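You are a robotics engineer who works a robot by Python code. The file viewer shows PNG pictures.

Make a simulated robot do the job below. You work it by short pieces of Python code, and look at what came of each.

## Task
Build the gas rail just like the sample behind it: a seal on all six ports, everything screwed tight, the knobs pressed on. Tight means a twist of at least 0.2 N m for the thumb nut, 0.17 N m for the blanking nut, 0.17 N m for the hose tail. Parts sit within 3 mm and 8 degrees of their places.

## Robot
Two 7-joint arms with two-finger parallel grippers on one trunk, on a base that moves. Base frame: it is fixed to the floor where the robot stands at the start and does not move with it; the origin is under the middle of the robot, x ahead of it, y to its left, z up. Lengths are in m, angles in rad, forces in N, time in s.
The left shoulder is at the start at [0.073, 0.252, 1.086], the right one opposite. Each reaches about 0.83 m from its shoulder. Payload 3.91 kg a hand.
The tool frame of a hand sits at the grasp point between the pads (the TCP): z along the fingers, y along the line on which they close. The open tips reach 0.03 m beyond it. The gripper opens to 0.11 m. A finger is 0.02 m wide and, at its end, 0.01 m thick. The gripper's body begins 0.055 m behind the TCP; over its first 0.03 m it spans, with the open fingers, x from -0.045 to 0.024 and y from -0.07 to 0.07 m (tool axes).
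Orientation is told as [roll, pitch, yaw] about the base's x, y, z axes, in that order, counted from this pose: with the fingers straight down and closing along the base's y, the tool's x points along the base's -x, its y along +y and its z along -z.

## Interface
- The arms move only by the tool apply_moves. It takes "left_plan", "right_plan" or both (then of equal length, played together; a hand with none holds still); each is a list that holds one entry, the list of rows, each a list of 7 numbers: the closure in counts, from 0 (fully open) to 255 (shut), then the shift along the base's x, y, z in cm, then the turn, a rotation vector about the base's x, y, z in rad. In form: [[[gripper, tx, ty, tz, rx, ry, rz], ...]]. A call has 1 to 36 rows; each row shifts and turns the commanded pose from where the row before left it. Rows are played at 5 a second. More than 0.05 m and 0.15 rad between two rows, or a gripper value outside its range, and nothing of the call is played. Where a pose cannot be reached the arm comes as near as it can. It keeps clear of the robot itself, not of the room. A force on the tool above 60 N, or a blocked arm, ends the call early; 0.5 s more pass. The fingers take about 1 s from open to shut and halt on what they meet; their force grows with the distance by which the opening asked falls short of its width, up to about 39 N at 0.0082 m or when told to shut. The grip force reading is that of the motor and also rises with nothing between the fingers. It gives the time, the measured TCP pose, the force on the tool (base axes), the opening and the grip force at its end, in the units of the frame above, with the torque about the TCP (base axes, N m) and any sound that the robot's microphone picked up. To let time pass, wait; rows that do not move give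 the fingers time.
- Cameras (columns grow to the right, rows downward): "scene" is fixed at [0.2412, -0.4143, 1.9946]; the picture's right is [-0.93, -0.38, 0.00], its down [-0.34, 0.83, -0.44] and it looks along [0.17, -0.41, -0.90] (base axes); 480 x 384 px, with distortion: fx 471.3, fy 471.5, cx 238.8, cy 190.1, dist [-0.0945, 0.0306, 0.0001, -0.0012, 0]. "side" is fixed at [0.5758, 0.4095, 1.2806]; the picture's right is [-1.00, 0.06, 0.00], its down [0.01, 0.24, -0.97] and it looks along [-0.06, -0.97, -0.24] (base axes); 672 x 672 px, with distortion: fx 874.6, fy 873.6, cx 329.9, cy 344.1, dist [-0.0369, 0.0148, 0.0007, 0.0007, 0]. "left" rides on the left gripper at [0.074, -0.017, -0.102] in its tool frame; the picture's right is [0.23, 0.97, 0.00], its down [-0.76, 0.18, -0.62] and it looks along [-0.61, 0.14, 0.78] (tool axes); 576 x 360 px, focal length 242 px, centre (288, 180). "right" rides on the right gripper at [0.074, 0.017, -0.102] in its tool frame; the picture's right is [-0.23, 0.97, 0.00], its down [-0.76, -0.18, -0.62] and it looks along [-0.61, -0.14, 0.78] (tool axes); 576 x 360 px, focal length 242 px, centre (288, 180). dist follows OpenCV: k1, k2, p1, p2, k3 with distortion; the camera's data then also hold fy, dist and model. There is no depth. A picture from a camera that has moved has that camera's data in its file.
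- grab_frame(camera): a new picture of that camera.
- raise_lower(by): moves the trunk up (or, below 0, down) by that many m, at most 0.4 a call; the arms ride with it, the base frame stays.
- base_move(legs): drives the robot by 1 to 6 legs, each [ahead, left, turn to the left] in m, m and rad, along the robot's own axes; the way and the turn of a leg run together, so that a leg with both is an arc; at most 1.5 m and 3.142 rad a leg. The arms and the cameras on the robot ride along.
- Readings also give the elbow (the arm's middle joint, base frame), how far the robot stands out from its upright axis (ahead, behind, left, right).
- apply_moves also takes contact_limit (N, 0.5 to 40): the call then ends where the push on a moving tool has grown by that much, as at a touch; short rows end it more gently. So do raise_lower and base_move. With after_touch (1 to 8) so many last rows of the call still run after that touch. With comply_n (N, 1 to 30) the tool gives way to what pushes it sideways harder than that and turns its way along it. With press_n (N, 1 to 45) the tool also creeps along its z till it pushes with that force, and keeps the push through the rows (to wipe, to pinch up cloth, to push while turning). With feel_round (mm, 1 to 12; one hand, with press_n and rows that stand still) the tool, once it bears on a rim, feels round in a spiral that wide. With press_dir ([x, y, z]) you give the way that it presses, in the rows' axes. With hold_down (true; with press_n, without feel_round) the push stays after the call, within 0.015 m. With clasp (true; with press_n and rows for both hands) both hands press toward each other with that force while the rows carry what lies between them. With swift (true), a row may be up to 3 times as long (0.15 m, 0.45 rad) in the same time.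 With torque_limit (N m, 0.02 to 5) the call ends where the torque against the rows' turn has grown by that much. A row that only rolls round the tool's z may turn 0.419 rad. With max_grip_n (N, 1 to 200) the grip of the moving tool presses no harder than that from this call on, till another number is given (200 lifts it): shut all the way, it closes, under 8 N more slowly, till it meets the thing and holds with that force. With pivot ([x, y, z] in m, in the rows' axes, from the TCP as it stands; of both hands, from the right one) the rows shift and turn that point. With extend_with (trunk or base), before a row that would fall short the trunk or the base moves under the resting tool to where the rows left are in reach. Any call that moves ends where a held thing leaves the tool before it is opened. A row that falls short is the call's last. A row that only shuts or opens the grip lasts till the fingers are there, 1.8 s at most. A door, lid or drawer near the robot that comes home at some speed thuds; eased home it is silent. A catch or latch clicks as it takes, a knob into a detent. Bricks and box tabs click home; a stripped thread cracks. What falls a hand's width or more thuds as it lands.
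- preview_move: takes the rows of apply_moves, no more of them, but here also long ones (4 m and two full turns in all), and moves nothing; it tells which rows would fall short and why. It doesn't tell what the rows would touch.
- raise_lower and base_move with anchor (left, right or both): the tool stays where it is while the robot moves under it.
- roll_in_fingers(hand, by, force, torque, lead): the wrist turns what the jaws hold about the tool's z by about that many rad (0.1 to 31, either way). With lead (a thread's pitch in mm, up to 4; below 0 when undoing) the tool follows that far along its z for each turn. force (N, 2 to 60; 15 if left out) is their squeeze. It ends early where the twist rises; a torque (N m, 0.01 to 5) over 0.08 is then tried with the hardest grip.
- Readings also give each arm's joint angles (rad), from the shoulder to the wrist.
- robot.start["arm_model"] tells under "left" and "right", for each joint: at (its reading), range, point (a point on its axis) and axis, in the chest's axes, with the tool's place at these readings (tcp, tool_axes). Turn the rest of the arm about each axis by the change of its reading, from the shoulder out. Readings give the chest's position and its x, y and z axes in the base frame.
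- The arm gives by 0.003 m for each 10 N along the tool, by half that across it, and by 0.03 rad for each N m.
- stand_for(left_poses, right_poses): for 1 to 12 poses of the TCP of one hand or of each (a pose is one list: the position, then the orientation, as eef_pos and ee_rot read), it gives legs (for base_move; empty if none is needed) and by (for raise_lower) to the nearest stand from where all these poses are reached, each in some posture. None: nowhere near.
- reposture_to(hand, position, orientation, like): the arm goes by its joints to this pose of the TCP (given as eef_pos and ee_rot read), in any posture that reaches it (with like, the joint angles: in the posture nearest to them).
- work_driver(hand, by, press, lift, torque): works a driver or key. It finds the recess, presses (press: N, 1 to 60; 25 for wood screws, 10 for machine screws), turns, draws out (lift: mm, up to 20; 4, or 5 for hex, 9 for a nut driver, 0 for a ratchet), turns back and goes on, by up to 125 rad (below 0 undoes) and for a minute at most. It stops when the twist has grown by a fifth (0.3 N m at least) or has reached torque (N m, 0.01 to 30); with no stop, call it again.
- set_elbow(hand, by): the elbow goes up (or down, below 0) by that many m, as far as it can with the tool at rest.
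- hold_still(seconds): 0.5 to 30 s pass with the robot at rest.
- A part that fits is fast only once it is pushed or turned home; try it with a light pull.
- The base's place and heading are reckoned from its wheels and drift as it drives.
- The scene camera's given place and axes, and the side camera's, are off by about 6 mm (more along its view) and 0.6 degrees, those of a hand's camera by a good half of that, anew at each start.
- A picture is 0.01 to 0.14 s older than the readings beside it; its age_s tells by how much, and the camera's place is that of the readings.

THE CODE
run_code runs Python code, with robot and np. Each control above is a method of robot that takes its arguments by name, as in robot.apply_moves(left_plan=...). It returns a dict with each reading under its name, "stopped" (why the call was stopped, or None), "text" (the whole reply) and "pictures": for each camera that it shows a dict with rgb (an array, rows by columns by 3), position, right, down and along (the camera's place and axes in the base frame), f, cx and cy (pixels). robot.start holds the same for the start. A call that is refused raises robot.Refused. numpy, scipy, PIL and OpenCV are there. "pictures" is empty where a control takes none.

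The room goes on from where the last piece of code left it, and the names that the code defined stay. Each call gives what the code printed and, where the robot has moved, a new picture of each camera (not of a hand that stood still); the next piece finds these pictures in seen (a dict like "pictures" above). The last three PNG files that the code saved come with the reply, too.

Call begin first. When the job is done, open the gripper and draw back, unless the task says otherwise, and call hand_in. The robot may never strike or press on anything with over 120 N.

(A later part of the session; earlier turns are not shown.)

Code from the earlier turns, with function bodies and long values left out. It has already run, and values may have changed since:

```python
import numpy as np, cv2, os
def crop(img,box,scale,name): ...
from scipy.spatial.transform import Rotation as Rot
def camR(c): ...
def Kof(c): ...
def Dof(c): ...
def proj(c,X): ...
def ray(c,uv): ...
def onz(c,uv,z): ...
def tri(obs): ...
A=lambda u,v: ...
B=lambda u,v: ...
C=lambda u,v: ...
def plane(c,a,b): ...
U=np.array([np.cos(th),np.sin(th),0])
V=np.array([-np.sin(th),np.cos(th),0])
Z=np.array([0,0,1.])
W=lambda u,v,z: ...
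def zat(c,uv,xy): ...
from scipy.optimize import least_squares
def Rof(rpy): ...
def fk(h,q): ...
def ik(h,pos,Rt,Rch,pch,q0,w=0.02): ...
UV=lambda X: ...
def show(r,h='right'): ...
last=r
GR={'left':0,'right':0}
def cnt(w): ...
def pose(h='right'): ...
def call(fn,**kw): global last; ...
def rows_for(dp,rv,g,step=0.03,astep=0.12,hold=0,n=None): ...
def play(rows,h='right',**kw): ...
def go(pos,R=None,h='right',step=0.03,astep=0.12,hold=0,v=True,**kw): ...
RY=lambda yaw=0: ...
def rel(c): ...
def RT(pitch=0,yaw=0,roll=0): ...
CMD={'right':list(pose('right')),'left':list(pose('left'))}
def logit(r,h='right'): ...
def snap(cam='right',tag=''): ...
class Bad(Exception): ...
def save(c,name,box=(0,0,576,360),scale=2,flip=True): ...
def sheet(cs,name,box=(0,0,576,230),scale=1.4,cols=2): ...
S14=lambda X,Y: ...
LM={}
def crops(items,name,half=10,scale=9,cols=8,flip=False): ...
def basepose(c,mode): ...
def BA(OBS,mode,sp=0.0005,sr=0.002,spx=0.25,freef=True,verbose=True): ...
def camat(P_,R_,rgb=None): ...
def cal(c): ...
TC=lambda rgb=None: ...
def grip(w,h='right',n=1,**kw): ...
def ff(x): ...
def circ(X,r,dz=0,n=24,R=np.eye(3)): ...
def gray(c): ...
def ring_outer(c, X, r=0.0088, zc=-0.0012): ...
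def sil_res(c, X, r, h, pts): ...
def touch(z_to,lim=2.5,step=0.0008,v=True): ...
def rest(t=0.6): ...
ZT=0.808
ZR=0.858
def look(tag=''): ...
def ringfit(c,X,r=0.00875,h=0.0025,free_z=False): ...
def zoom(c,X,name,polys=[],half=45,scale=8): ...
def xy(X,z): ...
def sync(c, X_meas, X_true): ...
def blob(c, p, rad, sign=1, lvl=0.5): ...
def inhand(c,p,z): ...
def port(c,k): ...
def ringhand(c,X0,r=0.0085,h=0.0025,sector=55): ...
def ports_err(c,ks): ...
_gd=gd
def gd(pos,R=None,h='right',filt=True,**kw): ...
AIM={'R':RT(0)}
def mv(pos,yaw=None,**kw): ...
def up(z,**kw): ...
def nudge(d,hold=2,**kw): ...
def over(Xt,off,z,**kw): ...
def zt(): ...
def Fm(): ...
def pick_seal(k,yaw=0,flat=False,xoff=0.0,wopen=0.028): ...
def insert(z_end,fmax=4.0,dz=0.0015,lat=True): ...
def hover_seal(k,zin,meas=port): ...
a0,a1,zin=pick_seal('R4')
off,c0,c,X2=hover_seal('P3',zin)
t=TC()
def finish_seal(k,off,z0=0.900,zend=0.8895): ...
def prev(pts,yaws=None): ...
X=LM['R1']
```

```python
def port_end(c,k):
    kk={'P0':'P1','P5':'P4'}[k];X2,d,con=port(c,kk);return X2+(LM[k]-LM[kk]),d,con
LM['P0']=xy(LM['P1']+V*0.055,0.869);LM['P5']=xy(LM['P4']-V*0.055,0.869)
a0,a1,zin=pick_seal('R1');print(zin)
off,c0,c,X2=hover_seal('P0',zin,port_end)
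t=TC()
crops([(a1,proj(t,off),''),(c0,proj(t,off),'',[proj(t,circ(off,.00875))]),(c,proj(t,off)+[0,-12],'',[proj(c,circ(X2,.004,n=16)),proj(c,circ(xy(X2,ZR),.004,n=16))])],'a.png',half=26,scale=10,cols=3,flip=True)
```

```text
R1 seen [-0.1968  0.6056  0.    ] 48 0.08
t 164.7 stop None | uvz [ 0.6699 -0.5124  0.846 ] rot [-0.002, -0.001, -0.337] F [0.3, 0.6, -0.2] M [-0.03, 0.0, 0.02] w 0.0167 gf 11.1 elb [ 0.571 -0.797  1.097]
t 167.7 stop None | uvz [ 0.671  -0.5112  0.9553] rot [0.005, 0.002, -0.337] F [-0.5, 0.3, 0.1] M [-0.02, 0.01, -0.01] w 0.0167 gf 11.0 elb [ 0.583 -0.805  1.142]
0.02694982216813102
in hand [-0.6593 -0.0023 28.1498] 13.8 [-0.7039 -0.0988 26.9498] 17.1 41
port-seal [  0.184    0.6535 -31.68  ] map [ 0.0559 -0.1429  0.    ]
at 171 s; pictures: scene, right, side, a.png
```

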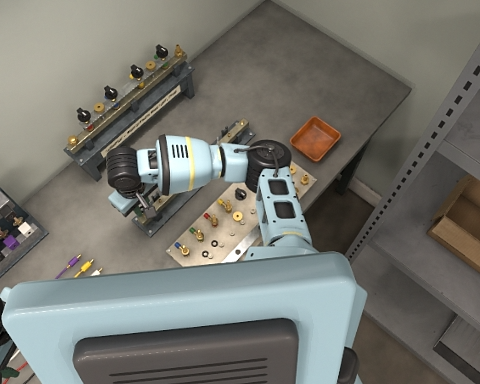

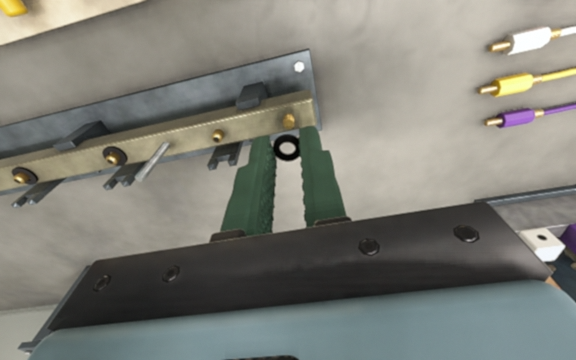

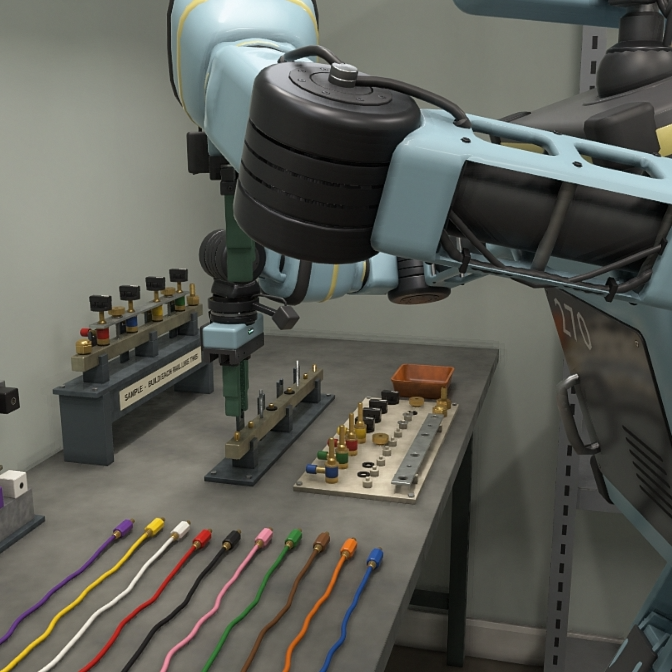

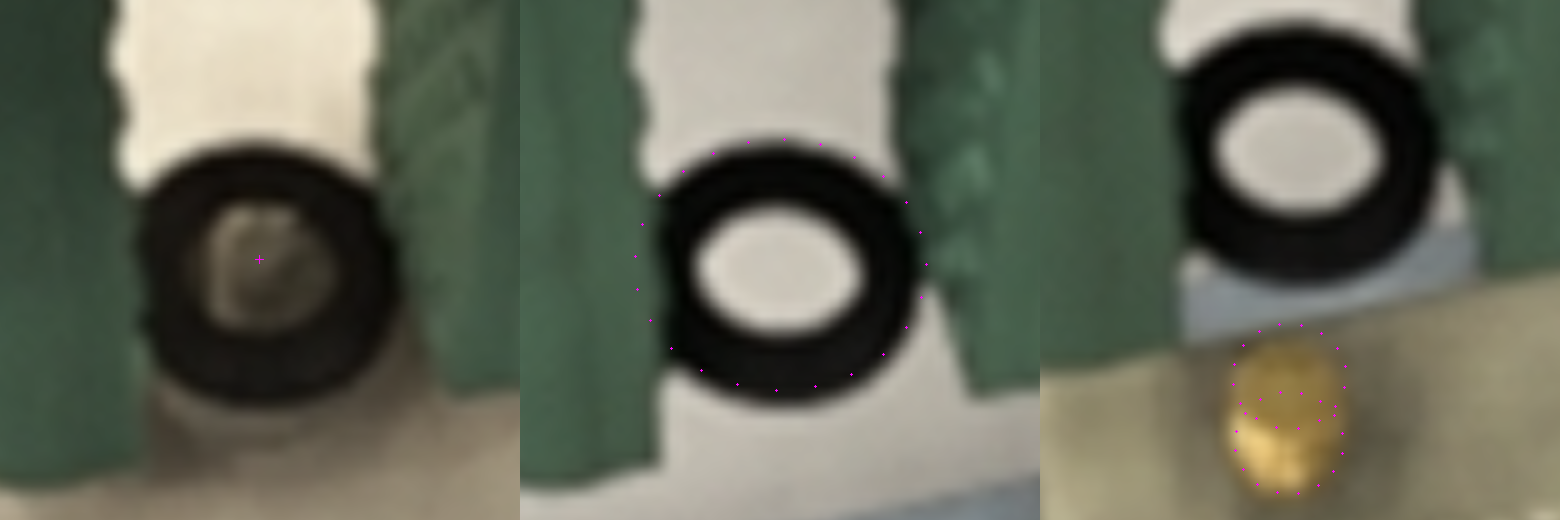

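```python
finish_seal('P0',off,z0=0.9015)
```

```text
z 0.9007 cmd 0.9 F [-0.3 -0.1  0.1]
  z 0.8989 cmd 0.8985 F [-0.1  0.1 -0.1]
  z 0.8977 cmd 0.897 F [-0.1 -0.3 -0.1]
  z 0.8962 cmd 0.8955 F [-0.  -0.1 -0.1]
  z 0.8951 cmd 0.894 F [ 0.1  0.1 -0.1]
  z 0.8941 cmd 0.8925 F [-0.1 -0.1  0. ]
  z 0.8909 cmd 0.891 F [-0.1  0.2  0.5]
  z 0.8907 cmd 0.8895 F [ 0.1 -0.3 -0. ]
seated at [ 0.8593 -0.5105  0.8637] [-0.0481  0.4002 -6.4509]
t 180.4 stop None | uvz [ 0.8586 -0.5104  0.8907] rot [0.002, 0.002, -0.331] F [-0.9, 0.4, -0.2] M [0.02, 0.0, -0.02] w 0.0264 gf 0.1 elb [ 0.643 -0.733  1.062]
at 182 s; pictures: scene, right, side, a.png
```

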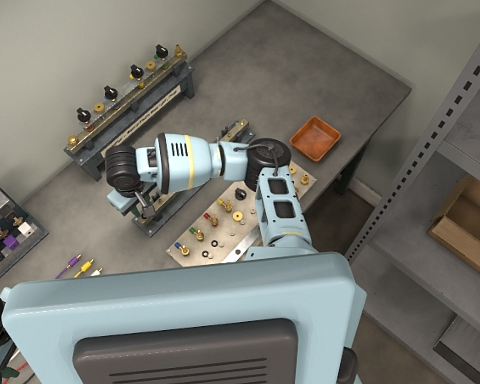

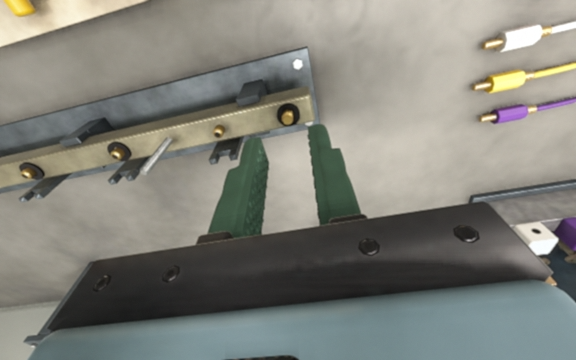

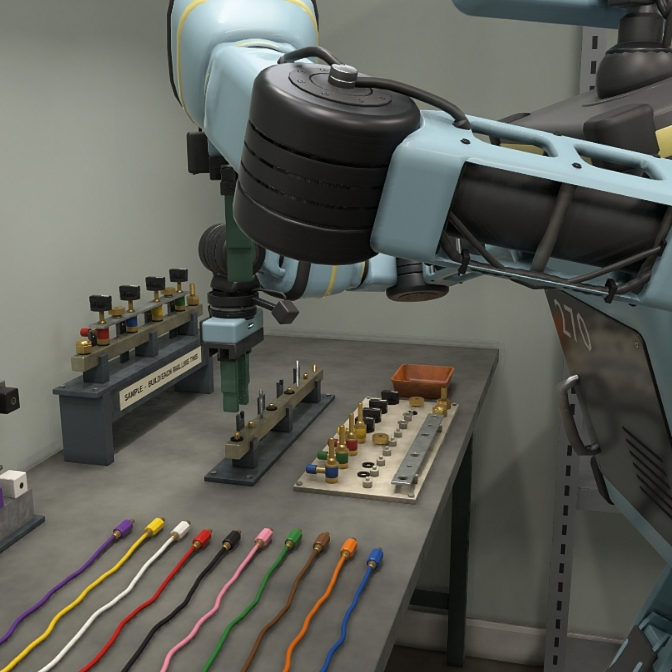

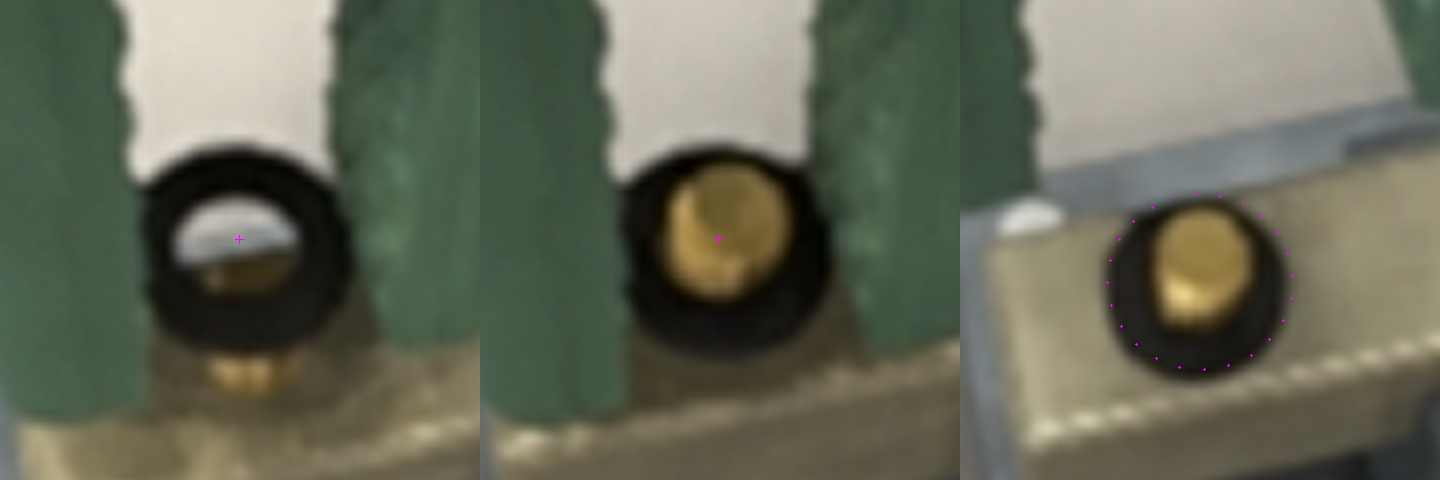

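```python
a0,a1,zin=pick_seal('R6',flat=True,wopen=0.025);print(zin)
assert last['right_grip_width']>0.014
off,c0,c,X2=hover_seal('P5',zin,port_end)
t=TC()
crops([(a0,proj(t,off),''),(a1,proj(t,off),''),(c0,proj(t,off),'',[proj(t,circ(off,.00875))]),(c,proj(t,off)+[0,-12],'',[proj(c,circ(X2,.004,n=16)),proj(c,circ(xy(X2,ZR),.004,n=16))])],'a.png',half=26,scale=8,cols=4,flip=True)
```

```text
R6 seen [-1.1255 -0.2727  0.    ] 48 0.12
t 191.4 stop stopped in row 10 (right hand): the force on the tool changed by as much as was asked; the commanded pose now lies on the row's line, as far along as the tool got | uvz [ 0.6681 -0.8411  0.8383] rot [0.002, -0.006, -0.335] F [0.1, 0.8, 0.5] M [-0.01, 0.02, -0.03] w 0.0253 gf 0.1 elb [ 0.489 -0.836  1.279]
touch z 0.8383
t 192.5 stop None | uvz [ 0.6681 -0.8412  0.8383] rot [0.002, -0.006, -0.335] F [0.5, 0.3, 0.5] M [0.01, 0.02, -0.01] w 0.0168 gf 10.5 elb [ 0.489 -0.836  1.279]
t 195.4 stop None | uvz [ 0.6694 -0.8413  0.9536] rot [0.0, 0.006, -0.334] F [0.3, -0.8, 0.3] M [0.0, 0.03, -0.01] w 0.0168 gf 10.3 elb [ 0.436 -0.821  1.343]
0.027661593224538428
in hand [-0.931  -0.2685 28.8616] 14.1 [-1.0129 -0.0286 27.6616] 17.4 40
port-seal [  0.0321  -0.7364 -31.7652] map [ 0.2528 -0.9308  0.    ]
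at 198 s; pictures: scene, right, side, a.png
```

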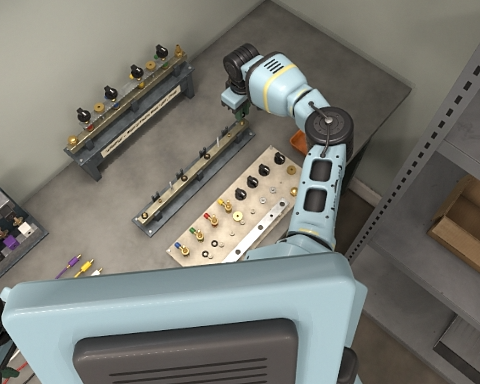

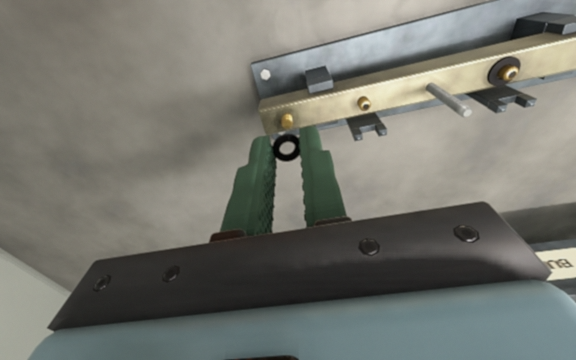

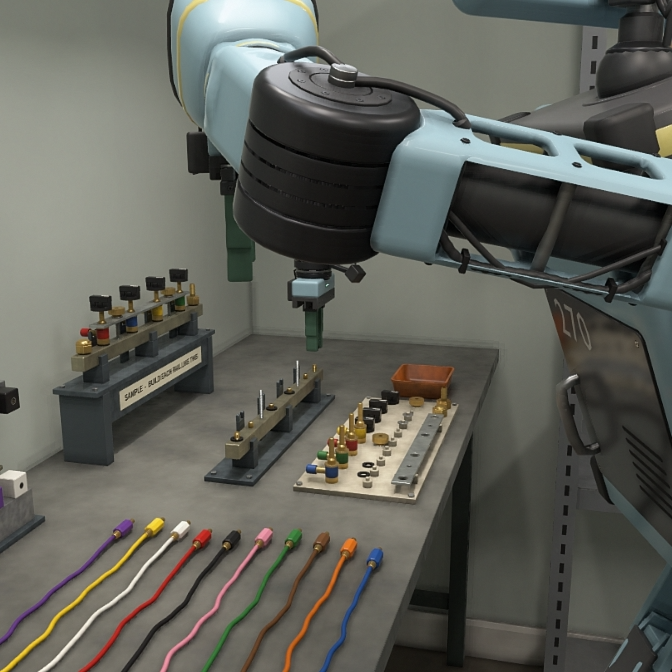

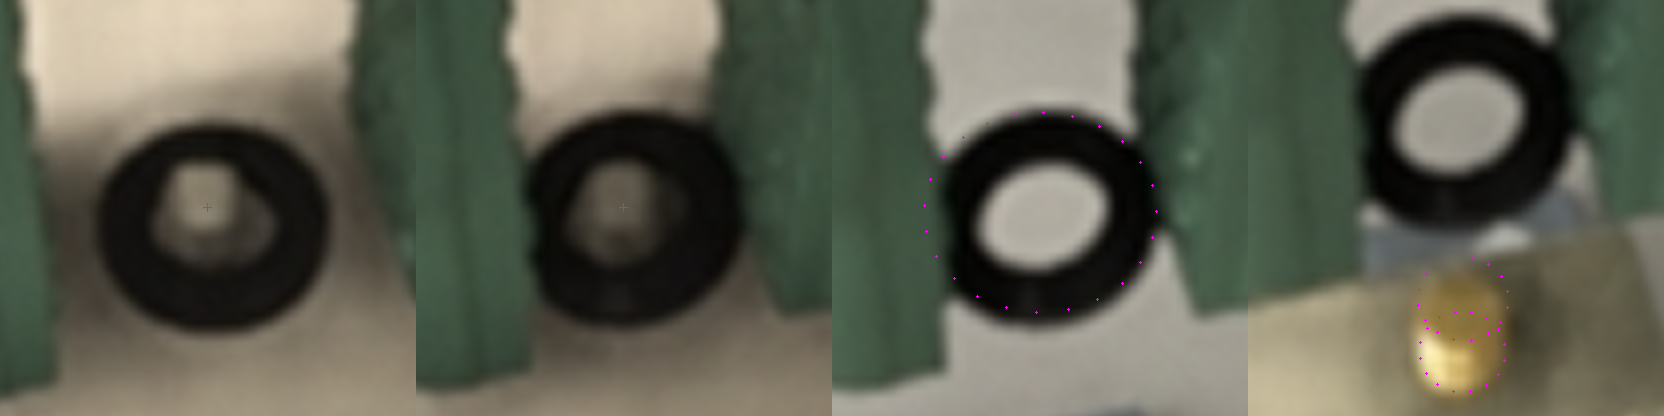

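```python
off2=off+np.array([0.0003,0,0])
finish_seal('P5',off2,z0=0.9015)
```

```text
z 0.9006 cmd 0.9 F [-0.4  0.2 -0.4]
  z 0.898 cmd 0.8985 F [0.  0.  0.1]
  z 0.8968 cmd 0.897 F [-0.  -0.1  0.5]
  z 0.8967 cmd 0.8955 F [-0.   0.   3.9]
  z 0.8966 cmd 0.894 F [-0.4  0.6  5.3]
BLOCKED
at 204 s; pictures: scene, right, side, a.png
```

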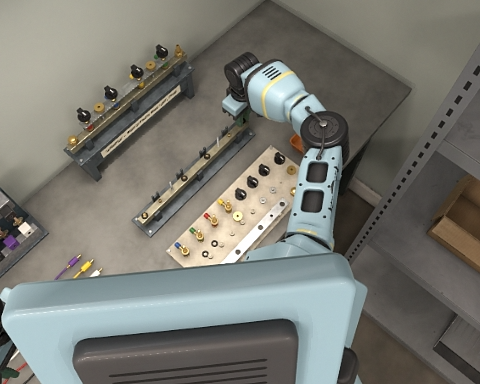

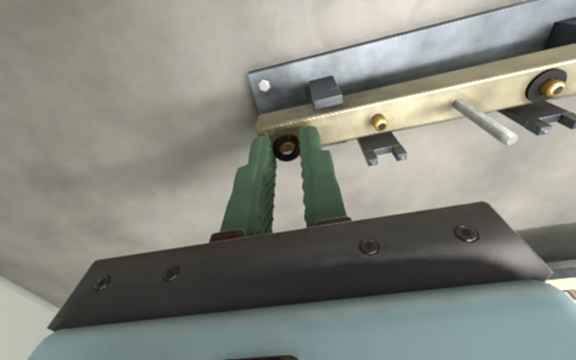

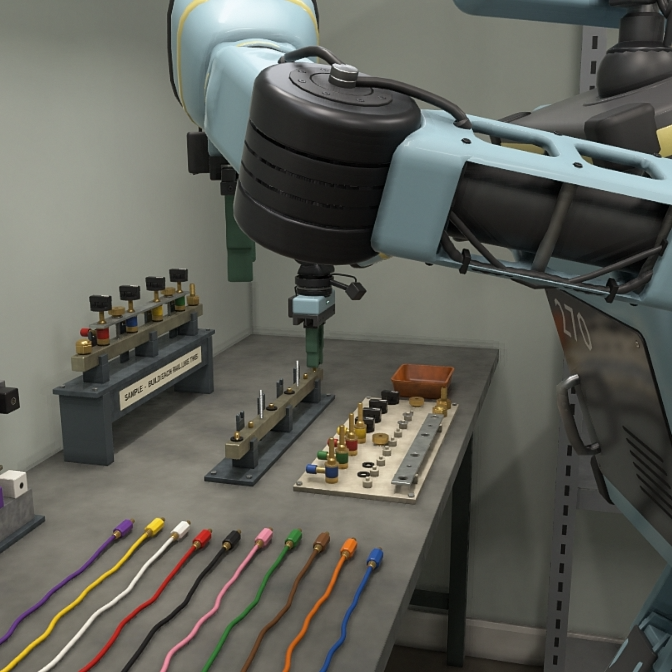

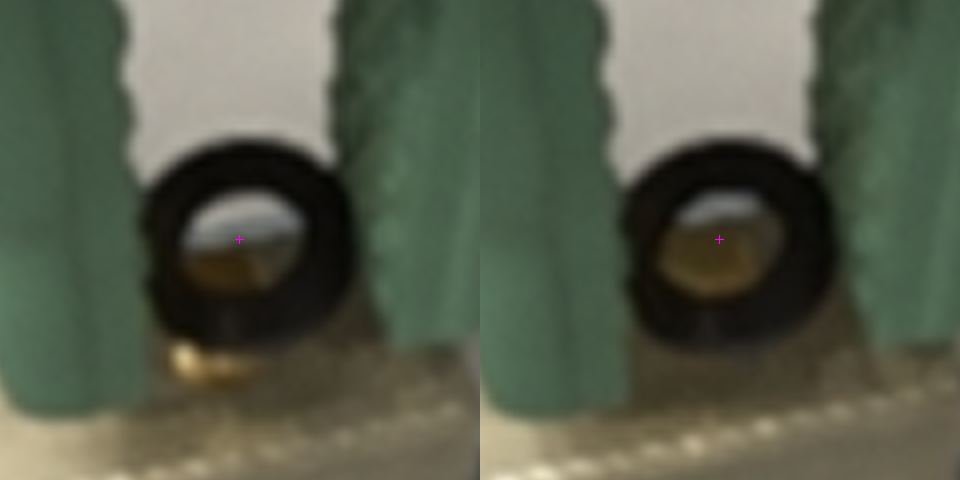

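```python
c=look();X2=port_end(c,'P5')[0];print(UV(X2-(c['P']+c['R']@off))*1000,UV(X2-LM['P5'])*1000)
nudge(Z*0.005+V*0.0013-U*0.0009,hold=3);c1=look()
X2=port_end(c1,'P5')[0];print(UV(X2-(c1['P']+c1['R']@off))*1000)
ok=insert(0.8895,fmax=3);c2=look();print(ok)
crops([(x,proj(TC(),off),'') for x in (c1,c2)],'a.png',half=30,scale=8,cols=2,flip=True)
```

```text
[-1.2871  0.6761  0.9583] [-0.1901 -0.1717  0.    ]
[ 0.6872 -0.2378 -2.5019]
  z 0.8991 cmd 0.8975 F [ 0.1 -0.3  0.3]
  z 0.8965 cmd 0.896 F [0.8 0.1 2. ]
  z 0.8954 cmd 0.8945 F [1.4 0.5 2.4]
  z 0.8931 cmd 0.893 F [1.2 0.1 2. ]
  z 0.8939 cmd 0.8915 F [1.2 0.4 2.8]
  z 0.8937 cmd 0.89 F [0.4 0.5 6.4]
False
at 211 s; pictures: scene, right, side, a.png
```

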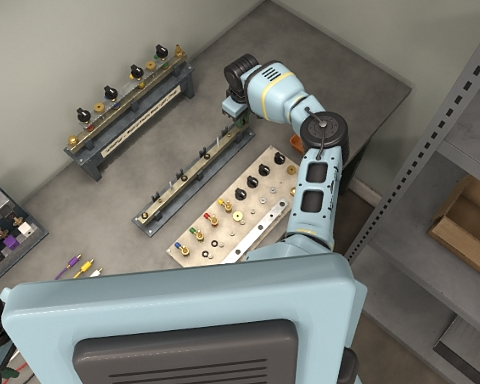

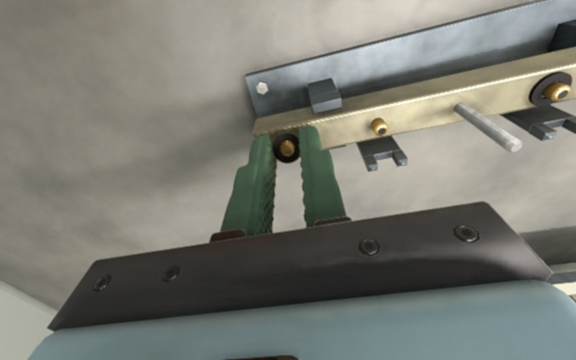

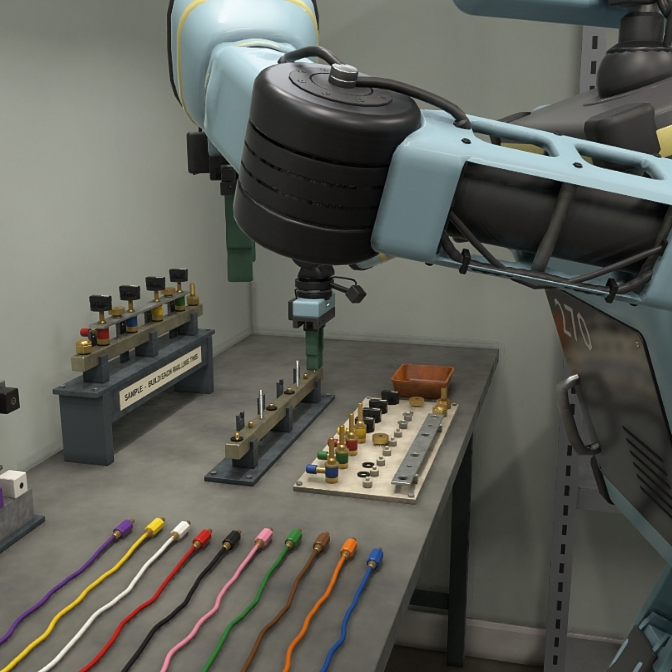

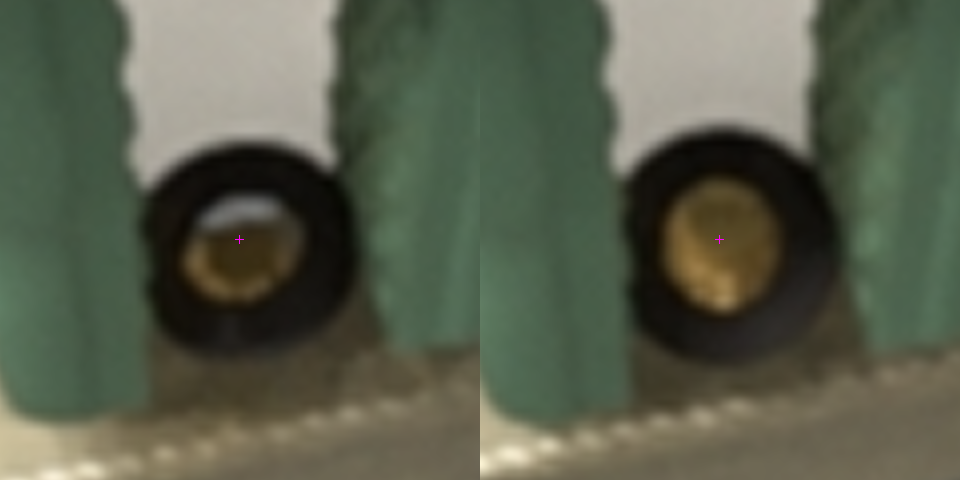

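```python
nudge(Z*0.0035,hold=3);print(Fm(),zt());ca=look()
nudge(U*0.0010,hold=3);print(Fm(),zt());c1=look()
ok=insert(0.8895,fmax=3.5,dz=0.001);c2=look();print(ok)
crops([(x,proj(TC(),off),'') for x in (ca,c1,c2)],'a.png',half=30,scale=8,cols=3,flip=True)
```

```text
[ 0.5797  0.4031 -0.87  ] 0.8944
[-0.2646  0.3949  0.18  ] 0.8945
  z 0.8944 cmd 0.8925 F [-0.3  0.4  0.2]
  z 0.8943 cmd 0.8915 F [ 0.1 -0.3  2.5]
  z 0.8942 cmd 0.8905 F [ 0.1 -0.3  4.1]
False
at 215 s; pictures: scene, side, a.png
```

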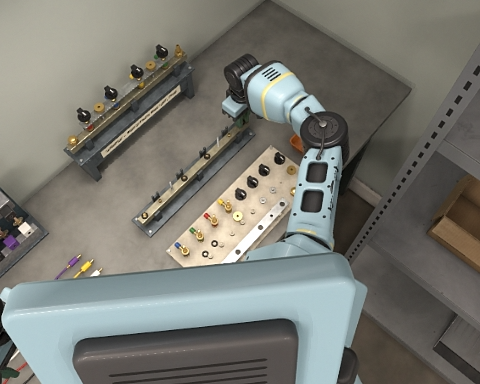

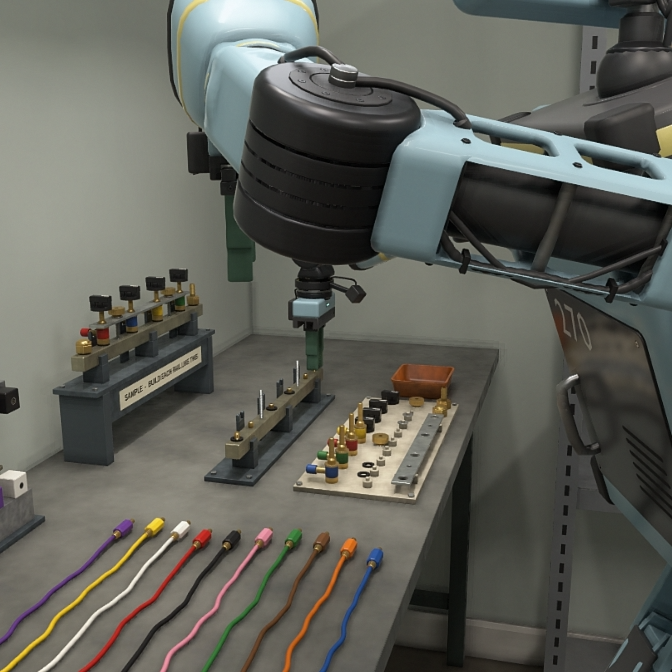

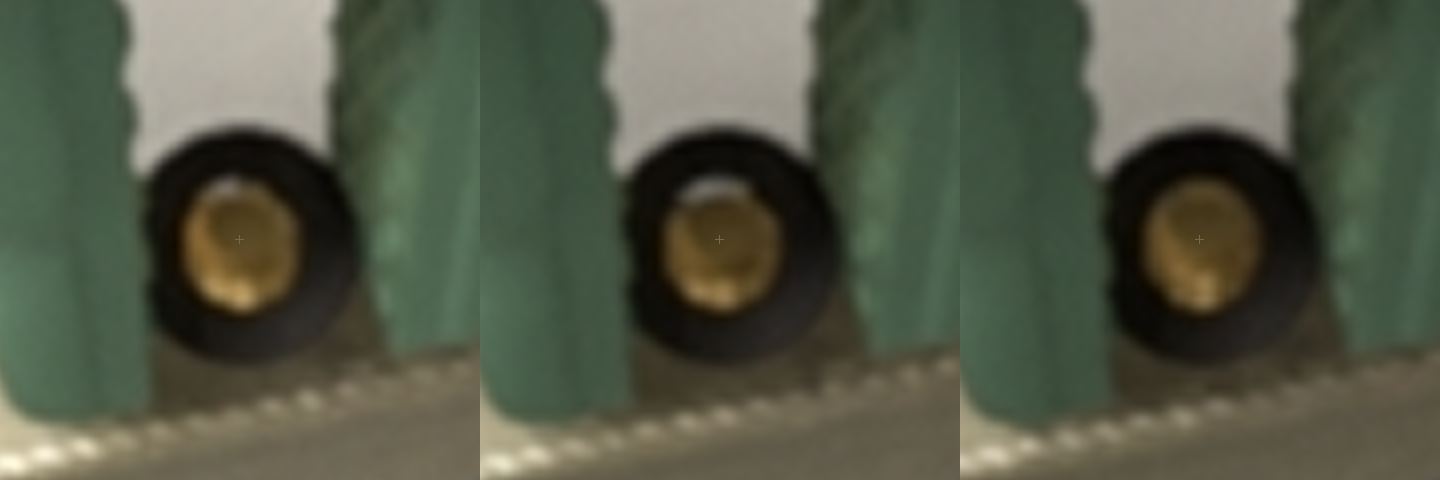

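```python
nudge(Z*0.004,hold=2);print(Fm());nudge(Z*0.004,hold=2);print(Fm());up(0.965,hold=2);c0=look()
mv(W(0.858,-0.702,0.965));mv(W(0.858,-0.702,0.898),hold=2);c1=look()
insert(0.885,fmax=6,dz=0.0015,lat=False);c2=look()
up(0.965,step=0.01,hold=2);c3=look();show(last)
crops([(x,proj(TC(),off),'') for x in (c0,c1,c2,c3)],'a.png',half=26,scale=8,cols=4,flip=True)
```

```text
[-2.4225  1.1789 -1.47  ]
[-2.0579  1.5917 -1.67  ]
  z 0.8966 cmd 0.8968 F [0.1 0.3 0.4]
  z 0.8954 cmd 0.8953 F [-0.  -0.  -0.2]
  z 0.8941 cmd 0.8938 F [ 0.1 -0.   0. ]
  z 0.8924 cmd 0.8923 F [-0.1  0.3 -0.2]
  z 0.8904 cmd 0.8908 F [ 0.4 -0.1  0.6]
  z 0.8903 cmd 0.8893 F [0.2 0.3 2.4]
  z 0.8892 cmd 0.8878 F [ 1.1 -0.9  4.2]
  z 0.8887 cmd 0.8863 F [ 0.7 -0.9  4.8]
  z 0.8887 cmd 0.885 F [ 2.4 -0.9  6.5]
t 230.8 stop None | uvz [ 0.8585 -0.7025  0.9652] rot [0.0, -0.002, -0.334] F [-0.6, -0.1, 0.6] M [-0.02, 0.01, 0.03] w 0.0166 gf 8.6 elb [ 0.57  -0.815  1.174]
at 231 s; pictures: scene, right, side, a.png
```

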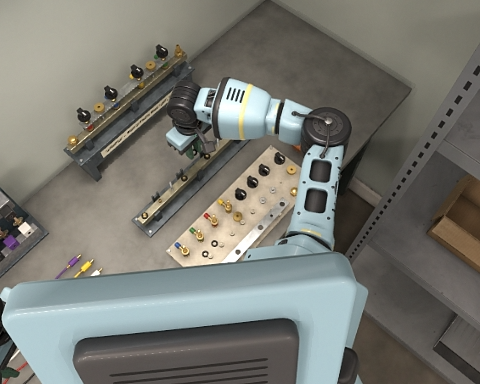

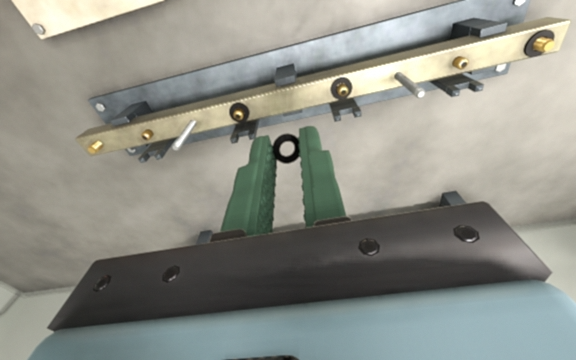

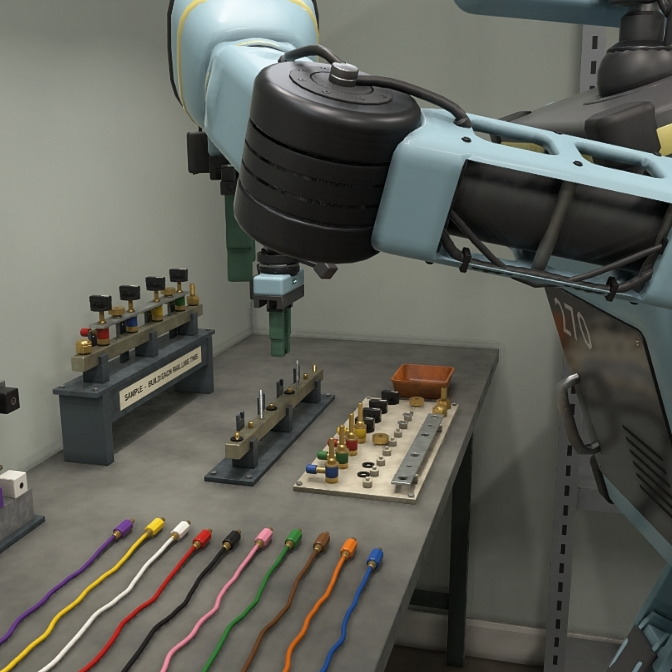

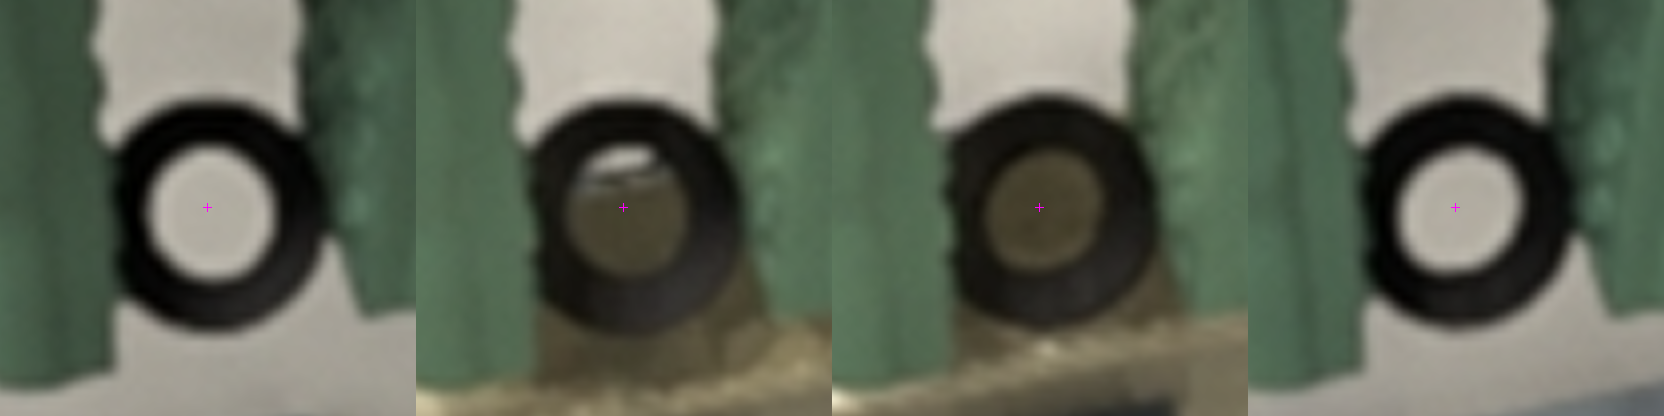

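```python
def to_post(k,off):
    X=LM[k];up(0.955);over(X,off,0.955,yaw=0);over(X,off,0.862,hold=2);c=look()
    over(X,off,0.853,step=0.003,hold=2);insert(0.8465,fmax=3,dz=0.0015,lat=False);c1=look()
    grip(0.028,n=2);up(0.863,step=0.005,hold=2);c2=look()
    X2,n,e=ringfit(c2,X);print('on post',UV(X2-X)*1000,n,e)
    return c,c1,c2,X2
c,c1,c2,X2=to_post('R5',[-0.001,0,0.028])
crops([(x,proj(x,LM['R5']),'') for x in (c,c1)]+[(c2,proj(c2,X2),'',[proj(c2,circ(X2,.00875))])],'a.png',half=26,scale=8,cols=3,flip=True)
```

```text
z 0.8513 cmd 0.8516 F [ 0.2 -0.1 -0. ]
  z 0.8488 cmd 0.8501 F [ 0.1  0.1 -0.1]
  z 0.8477 cmd 0.8486 F [0.3 0.1 0.2]
  z 0.8463 cmd 0.8471 F [ 0.3  0.3 -0.1]
  z 0.8459 cmd 0.8465 F [-0.1 -0.3  1.7]
t 241.2 stop None | uvz [ 0.6685 -0.7219  0.8447] rot [0.002, 0.002, -0.334] F [-0.4, 0.2, 0.6] M [0.01, 0.01, 0.02] w 0.0284 gf 0.0 elb [ 0.51  -0.831  1.275]
on post [-0.3681 -0.6724  0.    ] 48 0.058058404482458
at 243 s; pictures: scene, right, side, a.png
```

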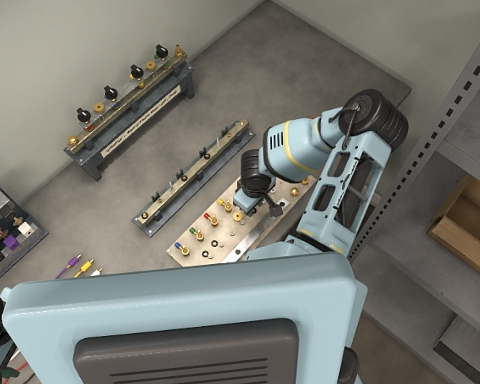

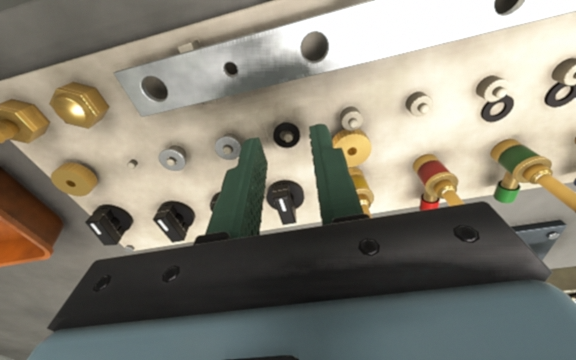

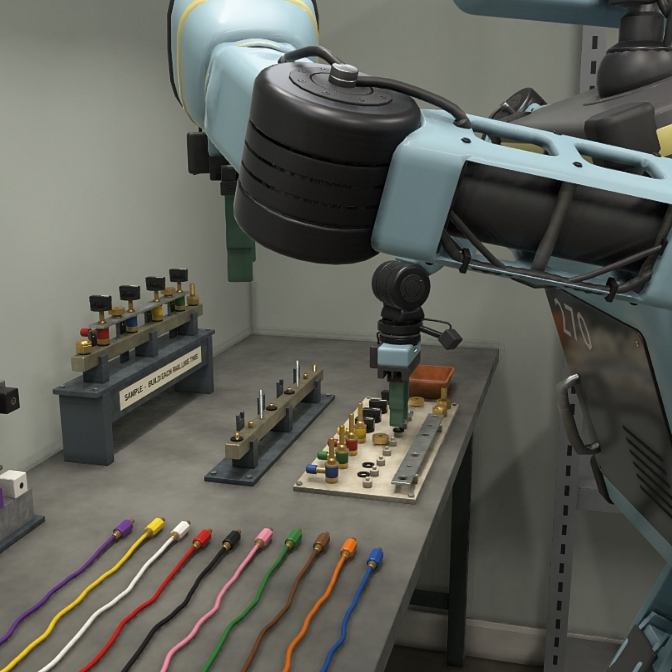

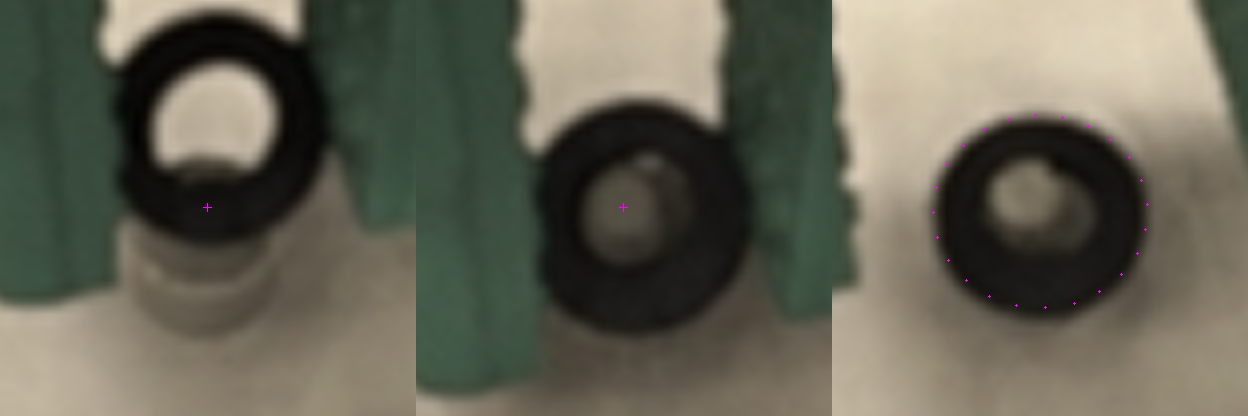

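```python
def locate(c,ks,sig=0.45,verbose=False):
    obs=[]
    for k in ks:
        p0=proj(c,LM[k])
        if not(8<p0[0]<568 and 8<p0[1]<230): continue
        dist=np.linalg.norm(LM[k]-c['position']);p,d,con=blob(c,p0,5.0*0.17/max(0.14,(LM[k]-c['position'])@c['along']),-1,0.55)
        if np.linalg.norm(p-p0)<4: obs.append((k,p))
    def f(x):
        c2=dict(c);c2['position']=c['position']+x*1e-3
        return np.r_[np.concatenate([(proj(c2,LM[k])-p)/sig for k,p in obs]),x/[1.5,1.5,0.5]]
    o=least_squares(f,np.zeros(3),diff_step=None,x_scale=1.0,loss='soft_l1')
    if verbose: print('   loc',[k for k,p in obs],UV(o.x),(o.fun[:-3]*sig).round(2))
    return camat(c['P']+o.x*1e-3,c['R'],c['rgb'])
def align(Xt,off,ks,tol=0.00045,n=6,loc=None):
    for it in range(n):
        c=(loc or locate)(look(),ks,verbose=True);e=Xt-(c['P']+c['R']@off);e[2]=0;print('  err',UV(e)[:2]*1000)
        if np.linalg.norm(e)<tol: break
        if it<n-1: nudge(e*(0.8 if np.linalg.norm(e)>0.0007 else 1.0),hold=2)
    CMD['right'][0][:2]=c['P'][:2]
    return c,e
def finish_seal(k,off,ks,z0=0.900,zend=0.8895):
    over(LM[k],off,z0,step=0.006,hold=2,filt=False);c1,e=align(LM[k],off,ks)
    ok=insert(zend,fmax=2.8 if k in('P0','P5') else 4,dz=0.0015);c2=look()
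    if not ok and zt()>0.8905:
        print('BLOCKED');crops([(x,proj(TC(),off),'') for x in (c1,c2)],'a.png',half=30,scale=8,cols=2,flip=True);return False
    print('seated at',UV(c2['P']+c2['R']@off-LM[k])*1000)
    grip(0.027,n=2);up(0.935,step=0.01,hold=2);c3=look()
    crops([(x,proj(TC(),off),'') for x in (c1,c2)]+[(c3,proj(c3,LM[k]),'',[proj(c3,circ(xy(LM[k],ZR+0.0025),.00875))])],'a.png',half=30,scale=8,cols=3,flip=True)
    return True
LM['R5b']=X2
a0,a1,zin=pick_seal('R5b');print(zin)
off,c0,c,X2=hover_seal('P5',zin,port_end)
over(LM['P5'],off,0.902,step=0.006,hold=2,filt=False);c1,e=align(LM['P5'],off,['P4','P3'])
t=TC()
crops([(c0,proj(t,off),'',[proj(t,circ(off,.00875))]),(c,proj(t,off)+[0,-12],'',[proj(c,circ(X2,.004,n=16)),proj(c,circ(xy(X2,ZR),.004,n=16))]),(c1,proj(t,off),'',[proj(c1,circ(LM['P5'],.004,n=16)),proj(c1,circ(xy(LM['P5'],ZR),.004,n=16))])],'a.png',half=26,scale=10,cols=3,flip=True)
```

```text
R5b seen [-0.695  -0.0396  0.    ] 48 0.08
t 248.2 stop None | uvz [ 0.6678 -0.7223  0.8466] rot [0.0, -0.002, -0.335] F [-1.1, -0.3, 0.1] M [0.01, -0.02, 0.01] w 0.0168 gf 10.9 elb [ 0.508 -0.836  1.276]
t 251.3 stop None | uvz [ 0.6687 -0.7221  0.9561] rot [0.0, -0.002, -0.335] F [-0.8, 0.1, -0.8] M [0.02, 0.01, 0.02] w 0.0168 gf 10.9 elb [ 0.451 -0.812  1.344]
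0.027850233144400383
in hand [-1.4742 -0.1003 29.0502] 13.8 [-1.5676 -0.1806 27.8502] 17.2 41
port-seal [  1.2056  -1.1121 -30.5288] map [ 1.417  -0.7175  0.    ]
   loc ['P4', 'P3'] [0.4095 0.2259 0.508 ] [-0.29 -0.16  0.28  0.3 ]
  err [-0.7555  0.3114]
   loc ['P4', 'P3'] [0.6464 0.1551 0.508 ] [-0.29 -0.16  0.27  0.31]
  err [-0.7661  0.3021]
   loc ['P4', 'P3'] [0.0764 0.4227 0.3211] [-0.21 -0.18  0.21  0.26]
  err [-0.1844 -0.4539]
   loc ['P4', 'P3'] [ 0.3456 -0.3799  0.0139] [-0.07 -0.27  0.05  0.27]
  err [0.7029 0.4743]
   loc ['P4', 'P3'] [ 0.2167 -0.1021  0.141 ] [-0.14 -0.21  0.12  0.25]
  err [-0.0176 -0.2511]
at 259 s; pictures: scene, right, side, a.png
```

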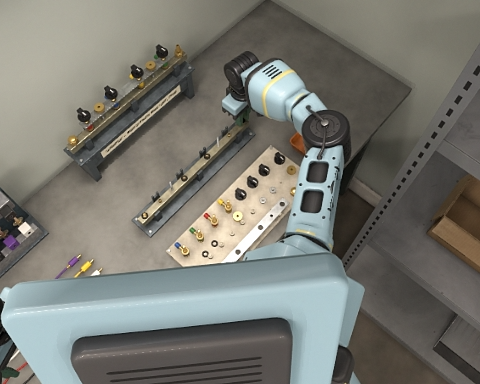

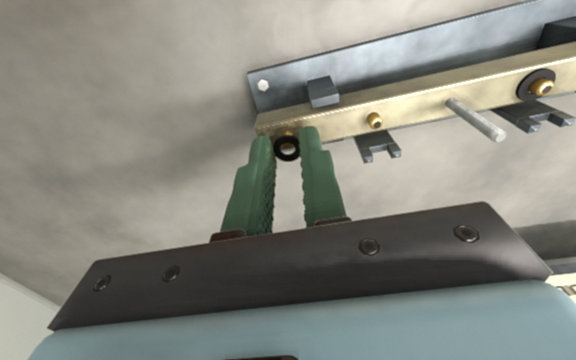

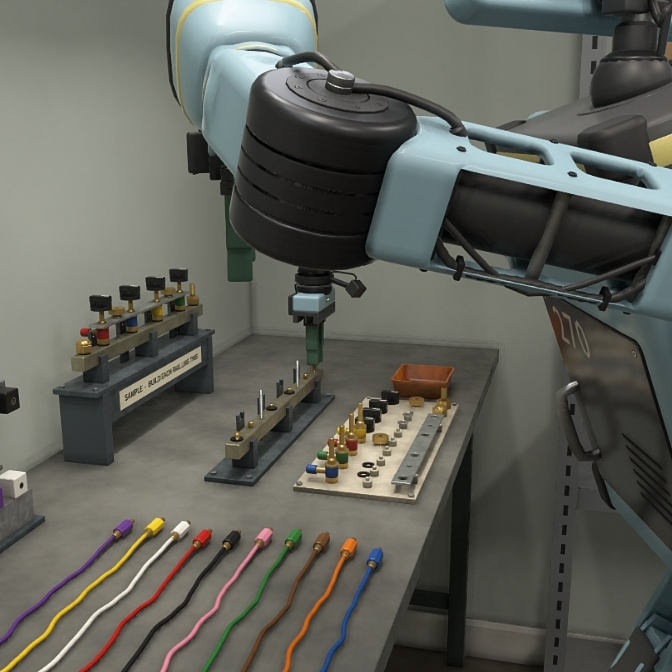

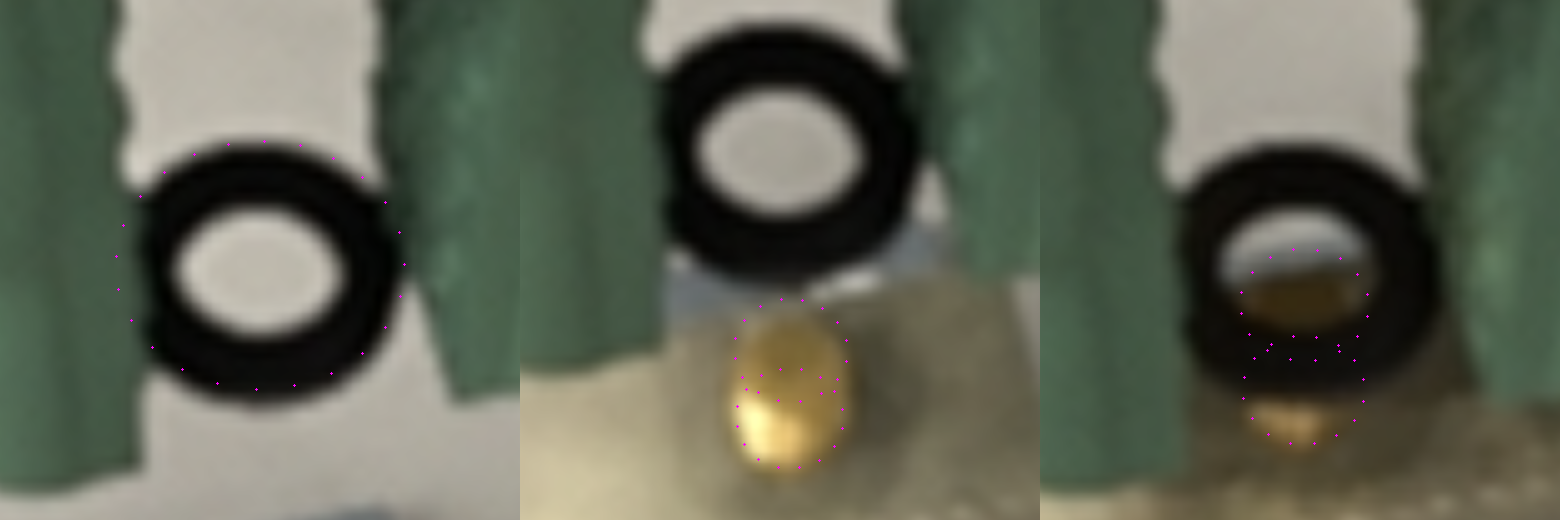

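```python
def finish2(k,off,c1,zend=0.8895):
    ok=insert(zend,fmax=2.8 if k in('P0','P5') else 4,dz=0.0015);c2=look()
    if not ok and zt()>0.8912:
        print('BLOCKED');crops([(x,proj(TC(),off),'') for x in (c1,c2)],'a.png',half=30,scale=8,cols=2,flip=True);return False
    print('seated at',UV(c2['P']+c2['R']@off-LM[k])*1000)
    grip(0.027,n=2);up(0.935,step=0.01,hold=2);c3=look()
    crops([(x,proj(TC(),off),'') for x in (c1,c2)]+[(c3,proj(c3,LM[k]),'',[proj(c3,circ(xy(LM[k],ZR+0.0025),.00875))])],'a.png',half=30,scale=8,cols=3,flip=True)
    return True
finish2('P5',off,c1)
```

```text
z 0.9011 cmd 0.9005 F [ 0.2 -0.3 -0.2]
  z 0.8988 cmd 0.899 F [-0.1  0.1  0. ]
  z 0.8977 cmd 0.8975 F [-0.2  0.  -0.3]
  z 0.8958 cmd 0.896 F [ 0.2  0.3 -0.2]
  z 0.8948 cmd 0.8945 F [0.  0.  0.1]
  z 0.8932 cmd 0.893 F [0.5 0.1 0.1]
  z 0.8915 cmd 0.8915 F [-0.1  0.1 -0.2]
  z 0.8894 cmd 0.89 F [ 0.3 -0.1 -0.4]
  z 0.8894 cmd 0.8895 F [ 0.4 -0.1 -0.2]
seated at [ 0.2656  0.0686 -7.5515]
t 267.8 stop None | uvz [ 0.8578 -0.8915  0.8891] rot [0.0, 0.0, -0.336] F [-0.1, -0.7, 0.1] M [0.0, -0.02, 0.02] w 0.0267 gf 0.0 elb [ 0.569 -0.821  1.159]
at 269 s; pictures: scene, right, side, a.png
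```

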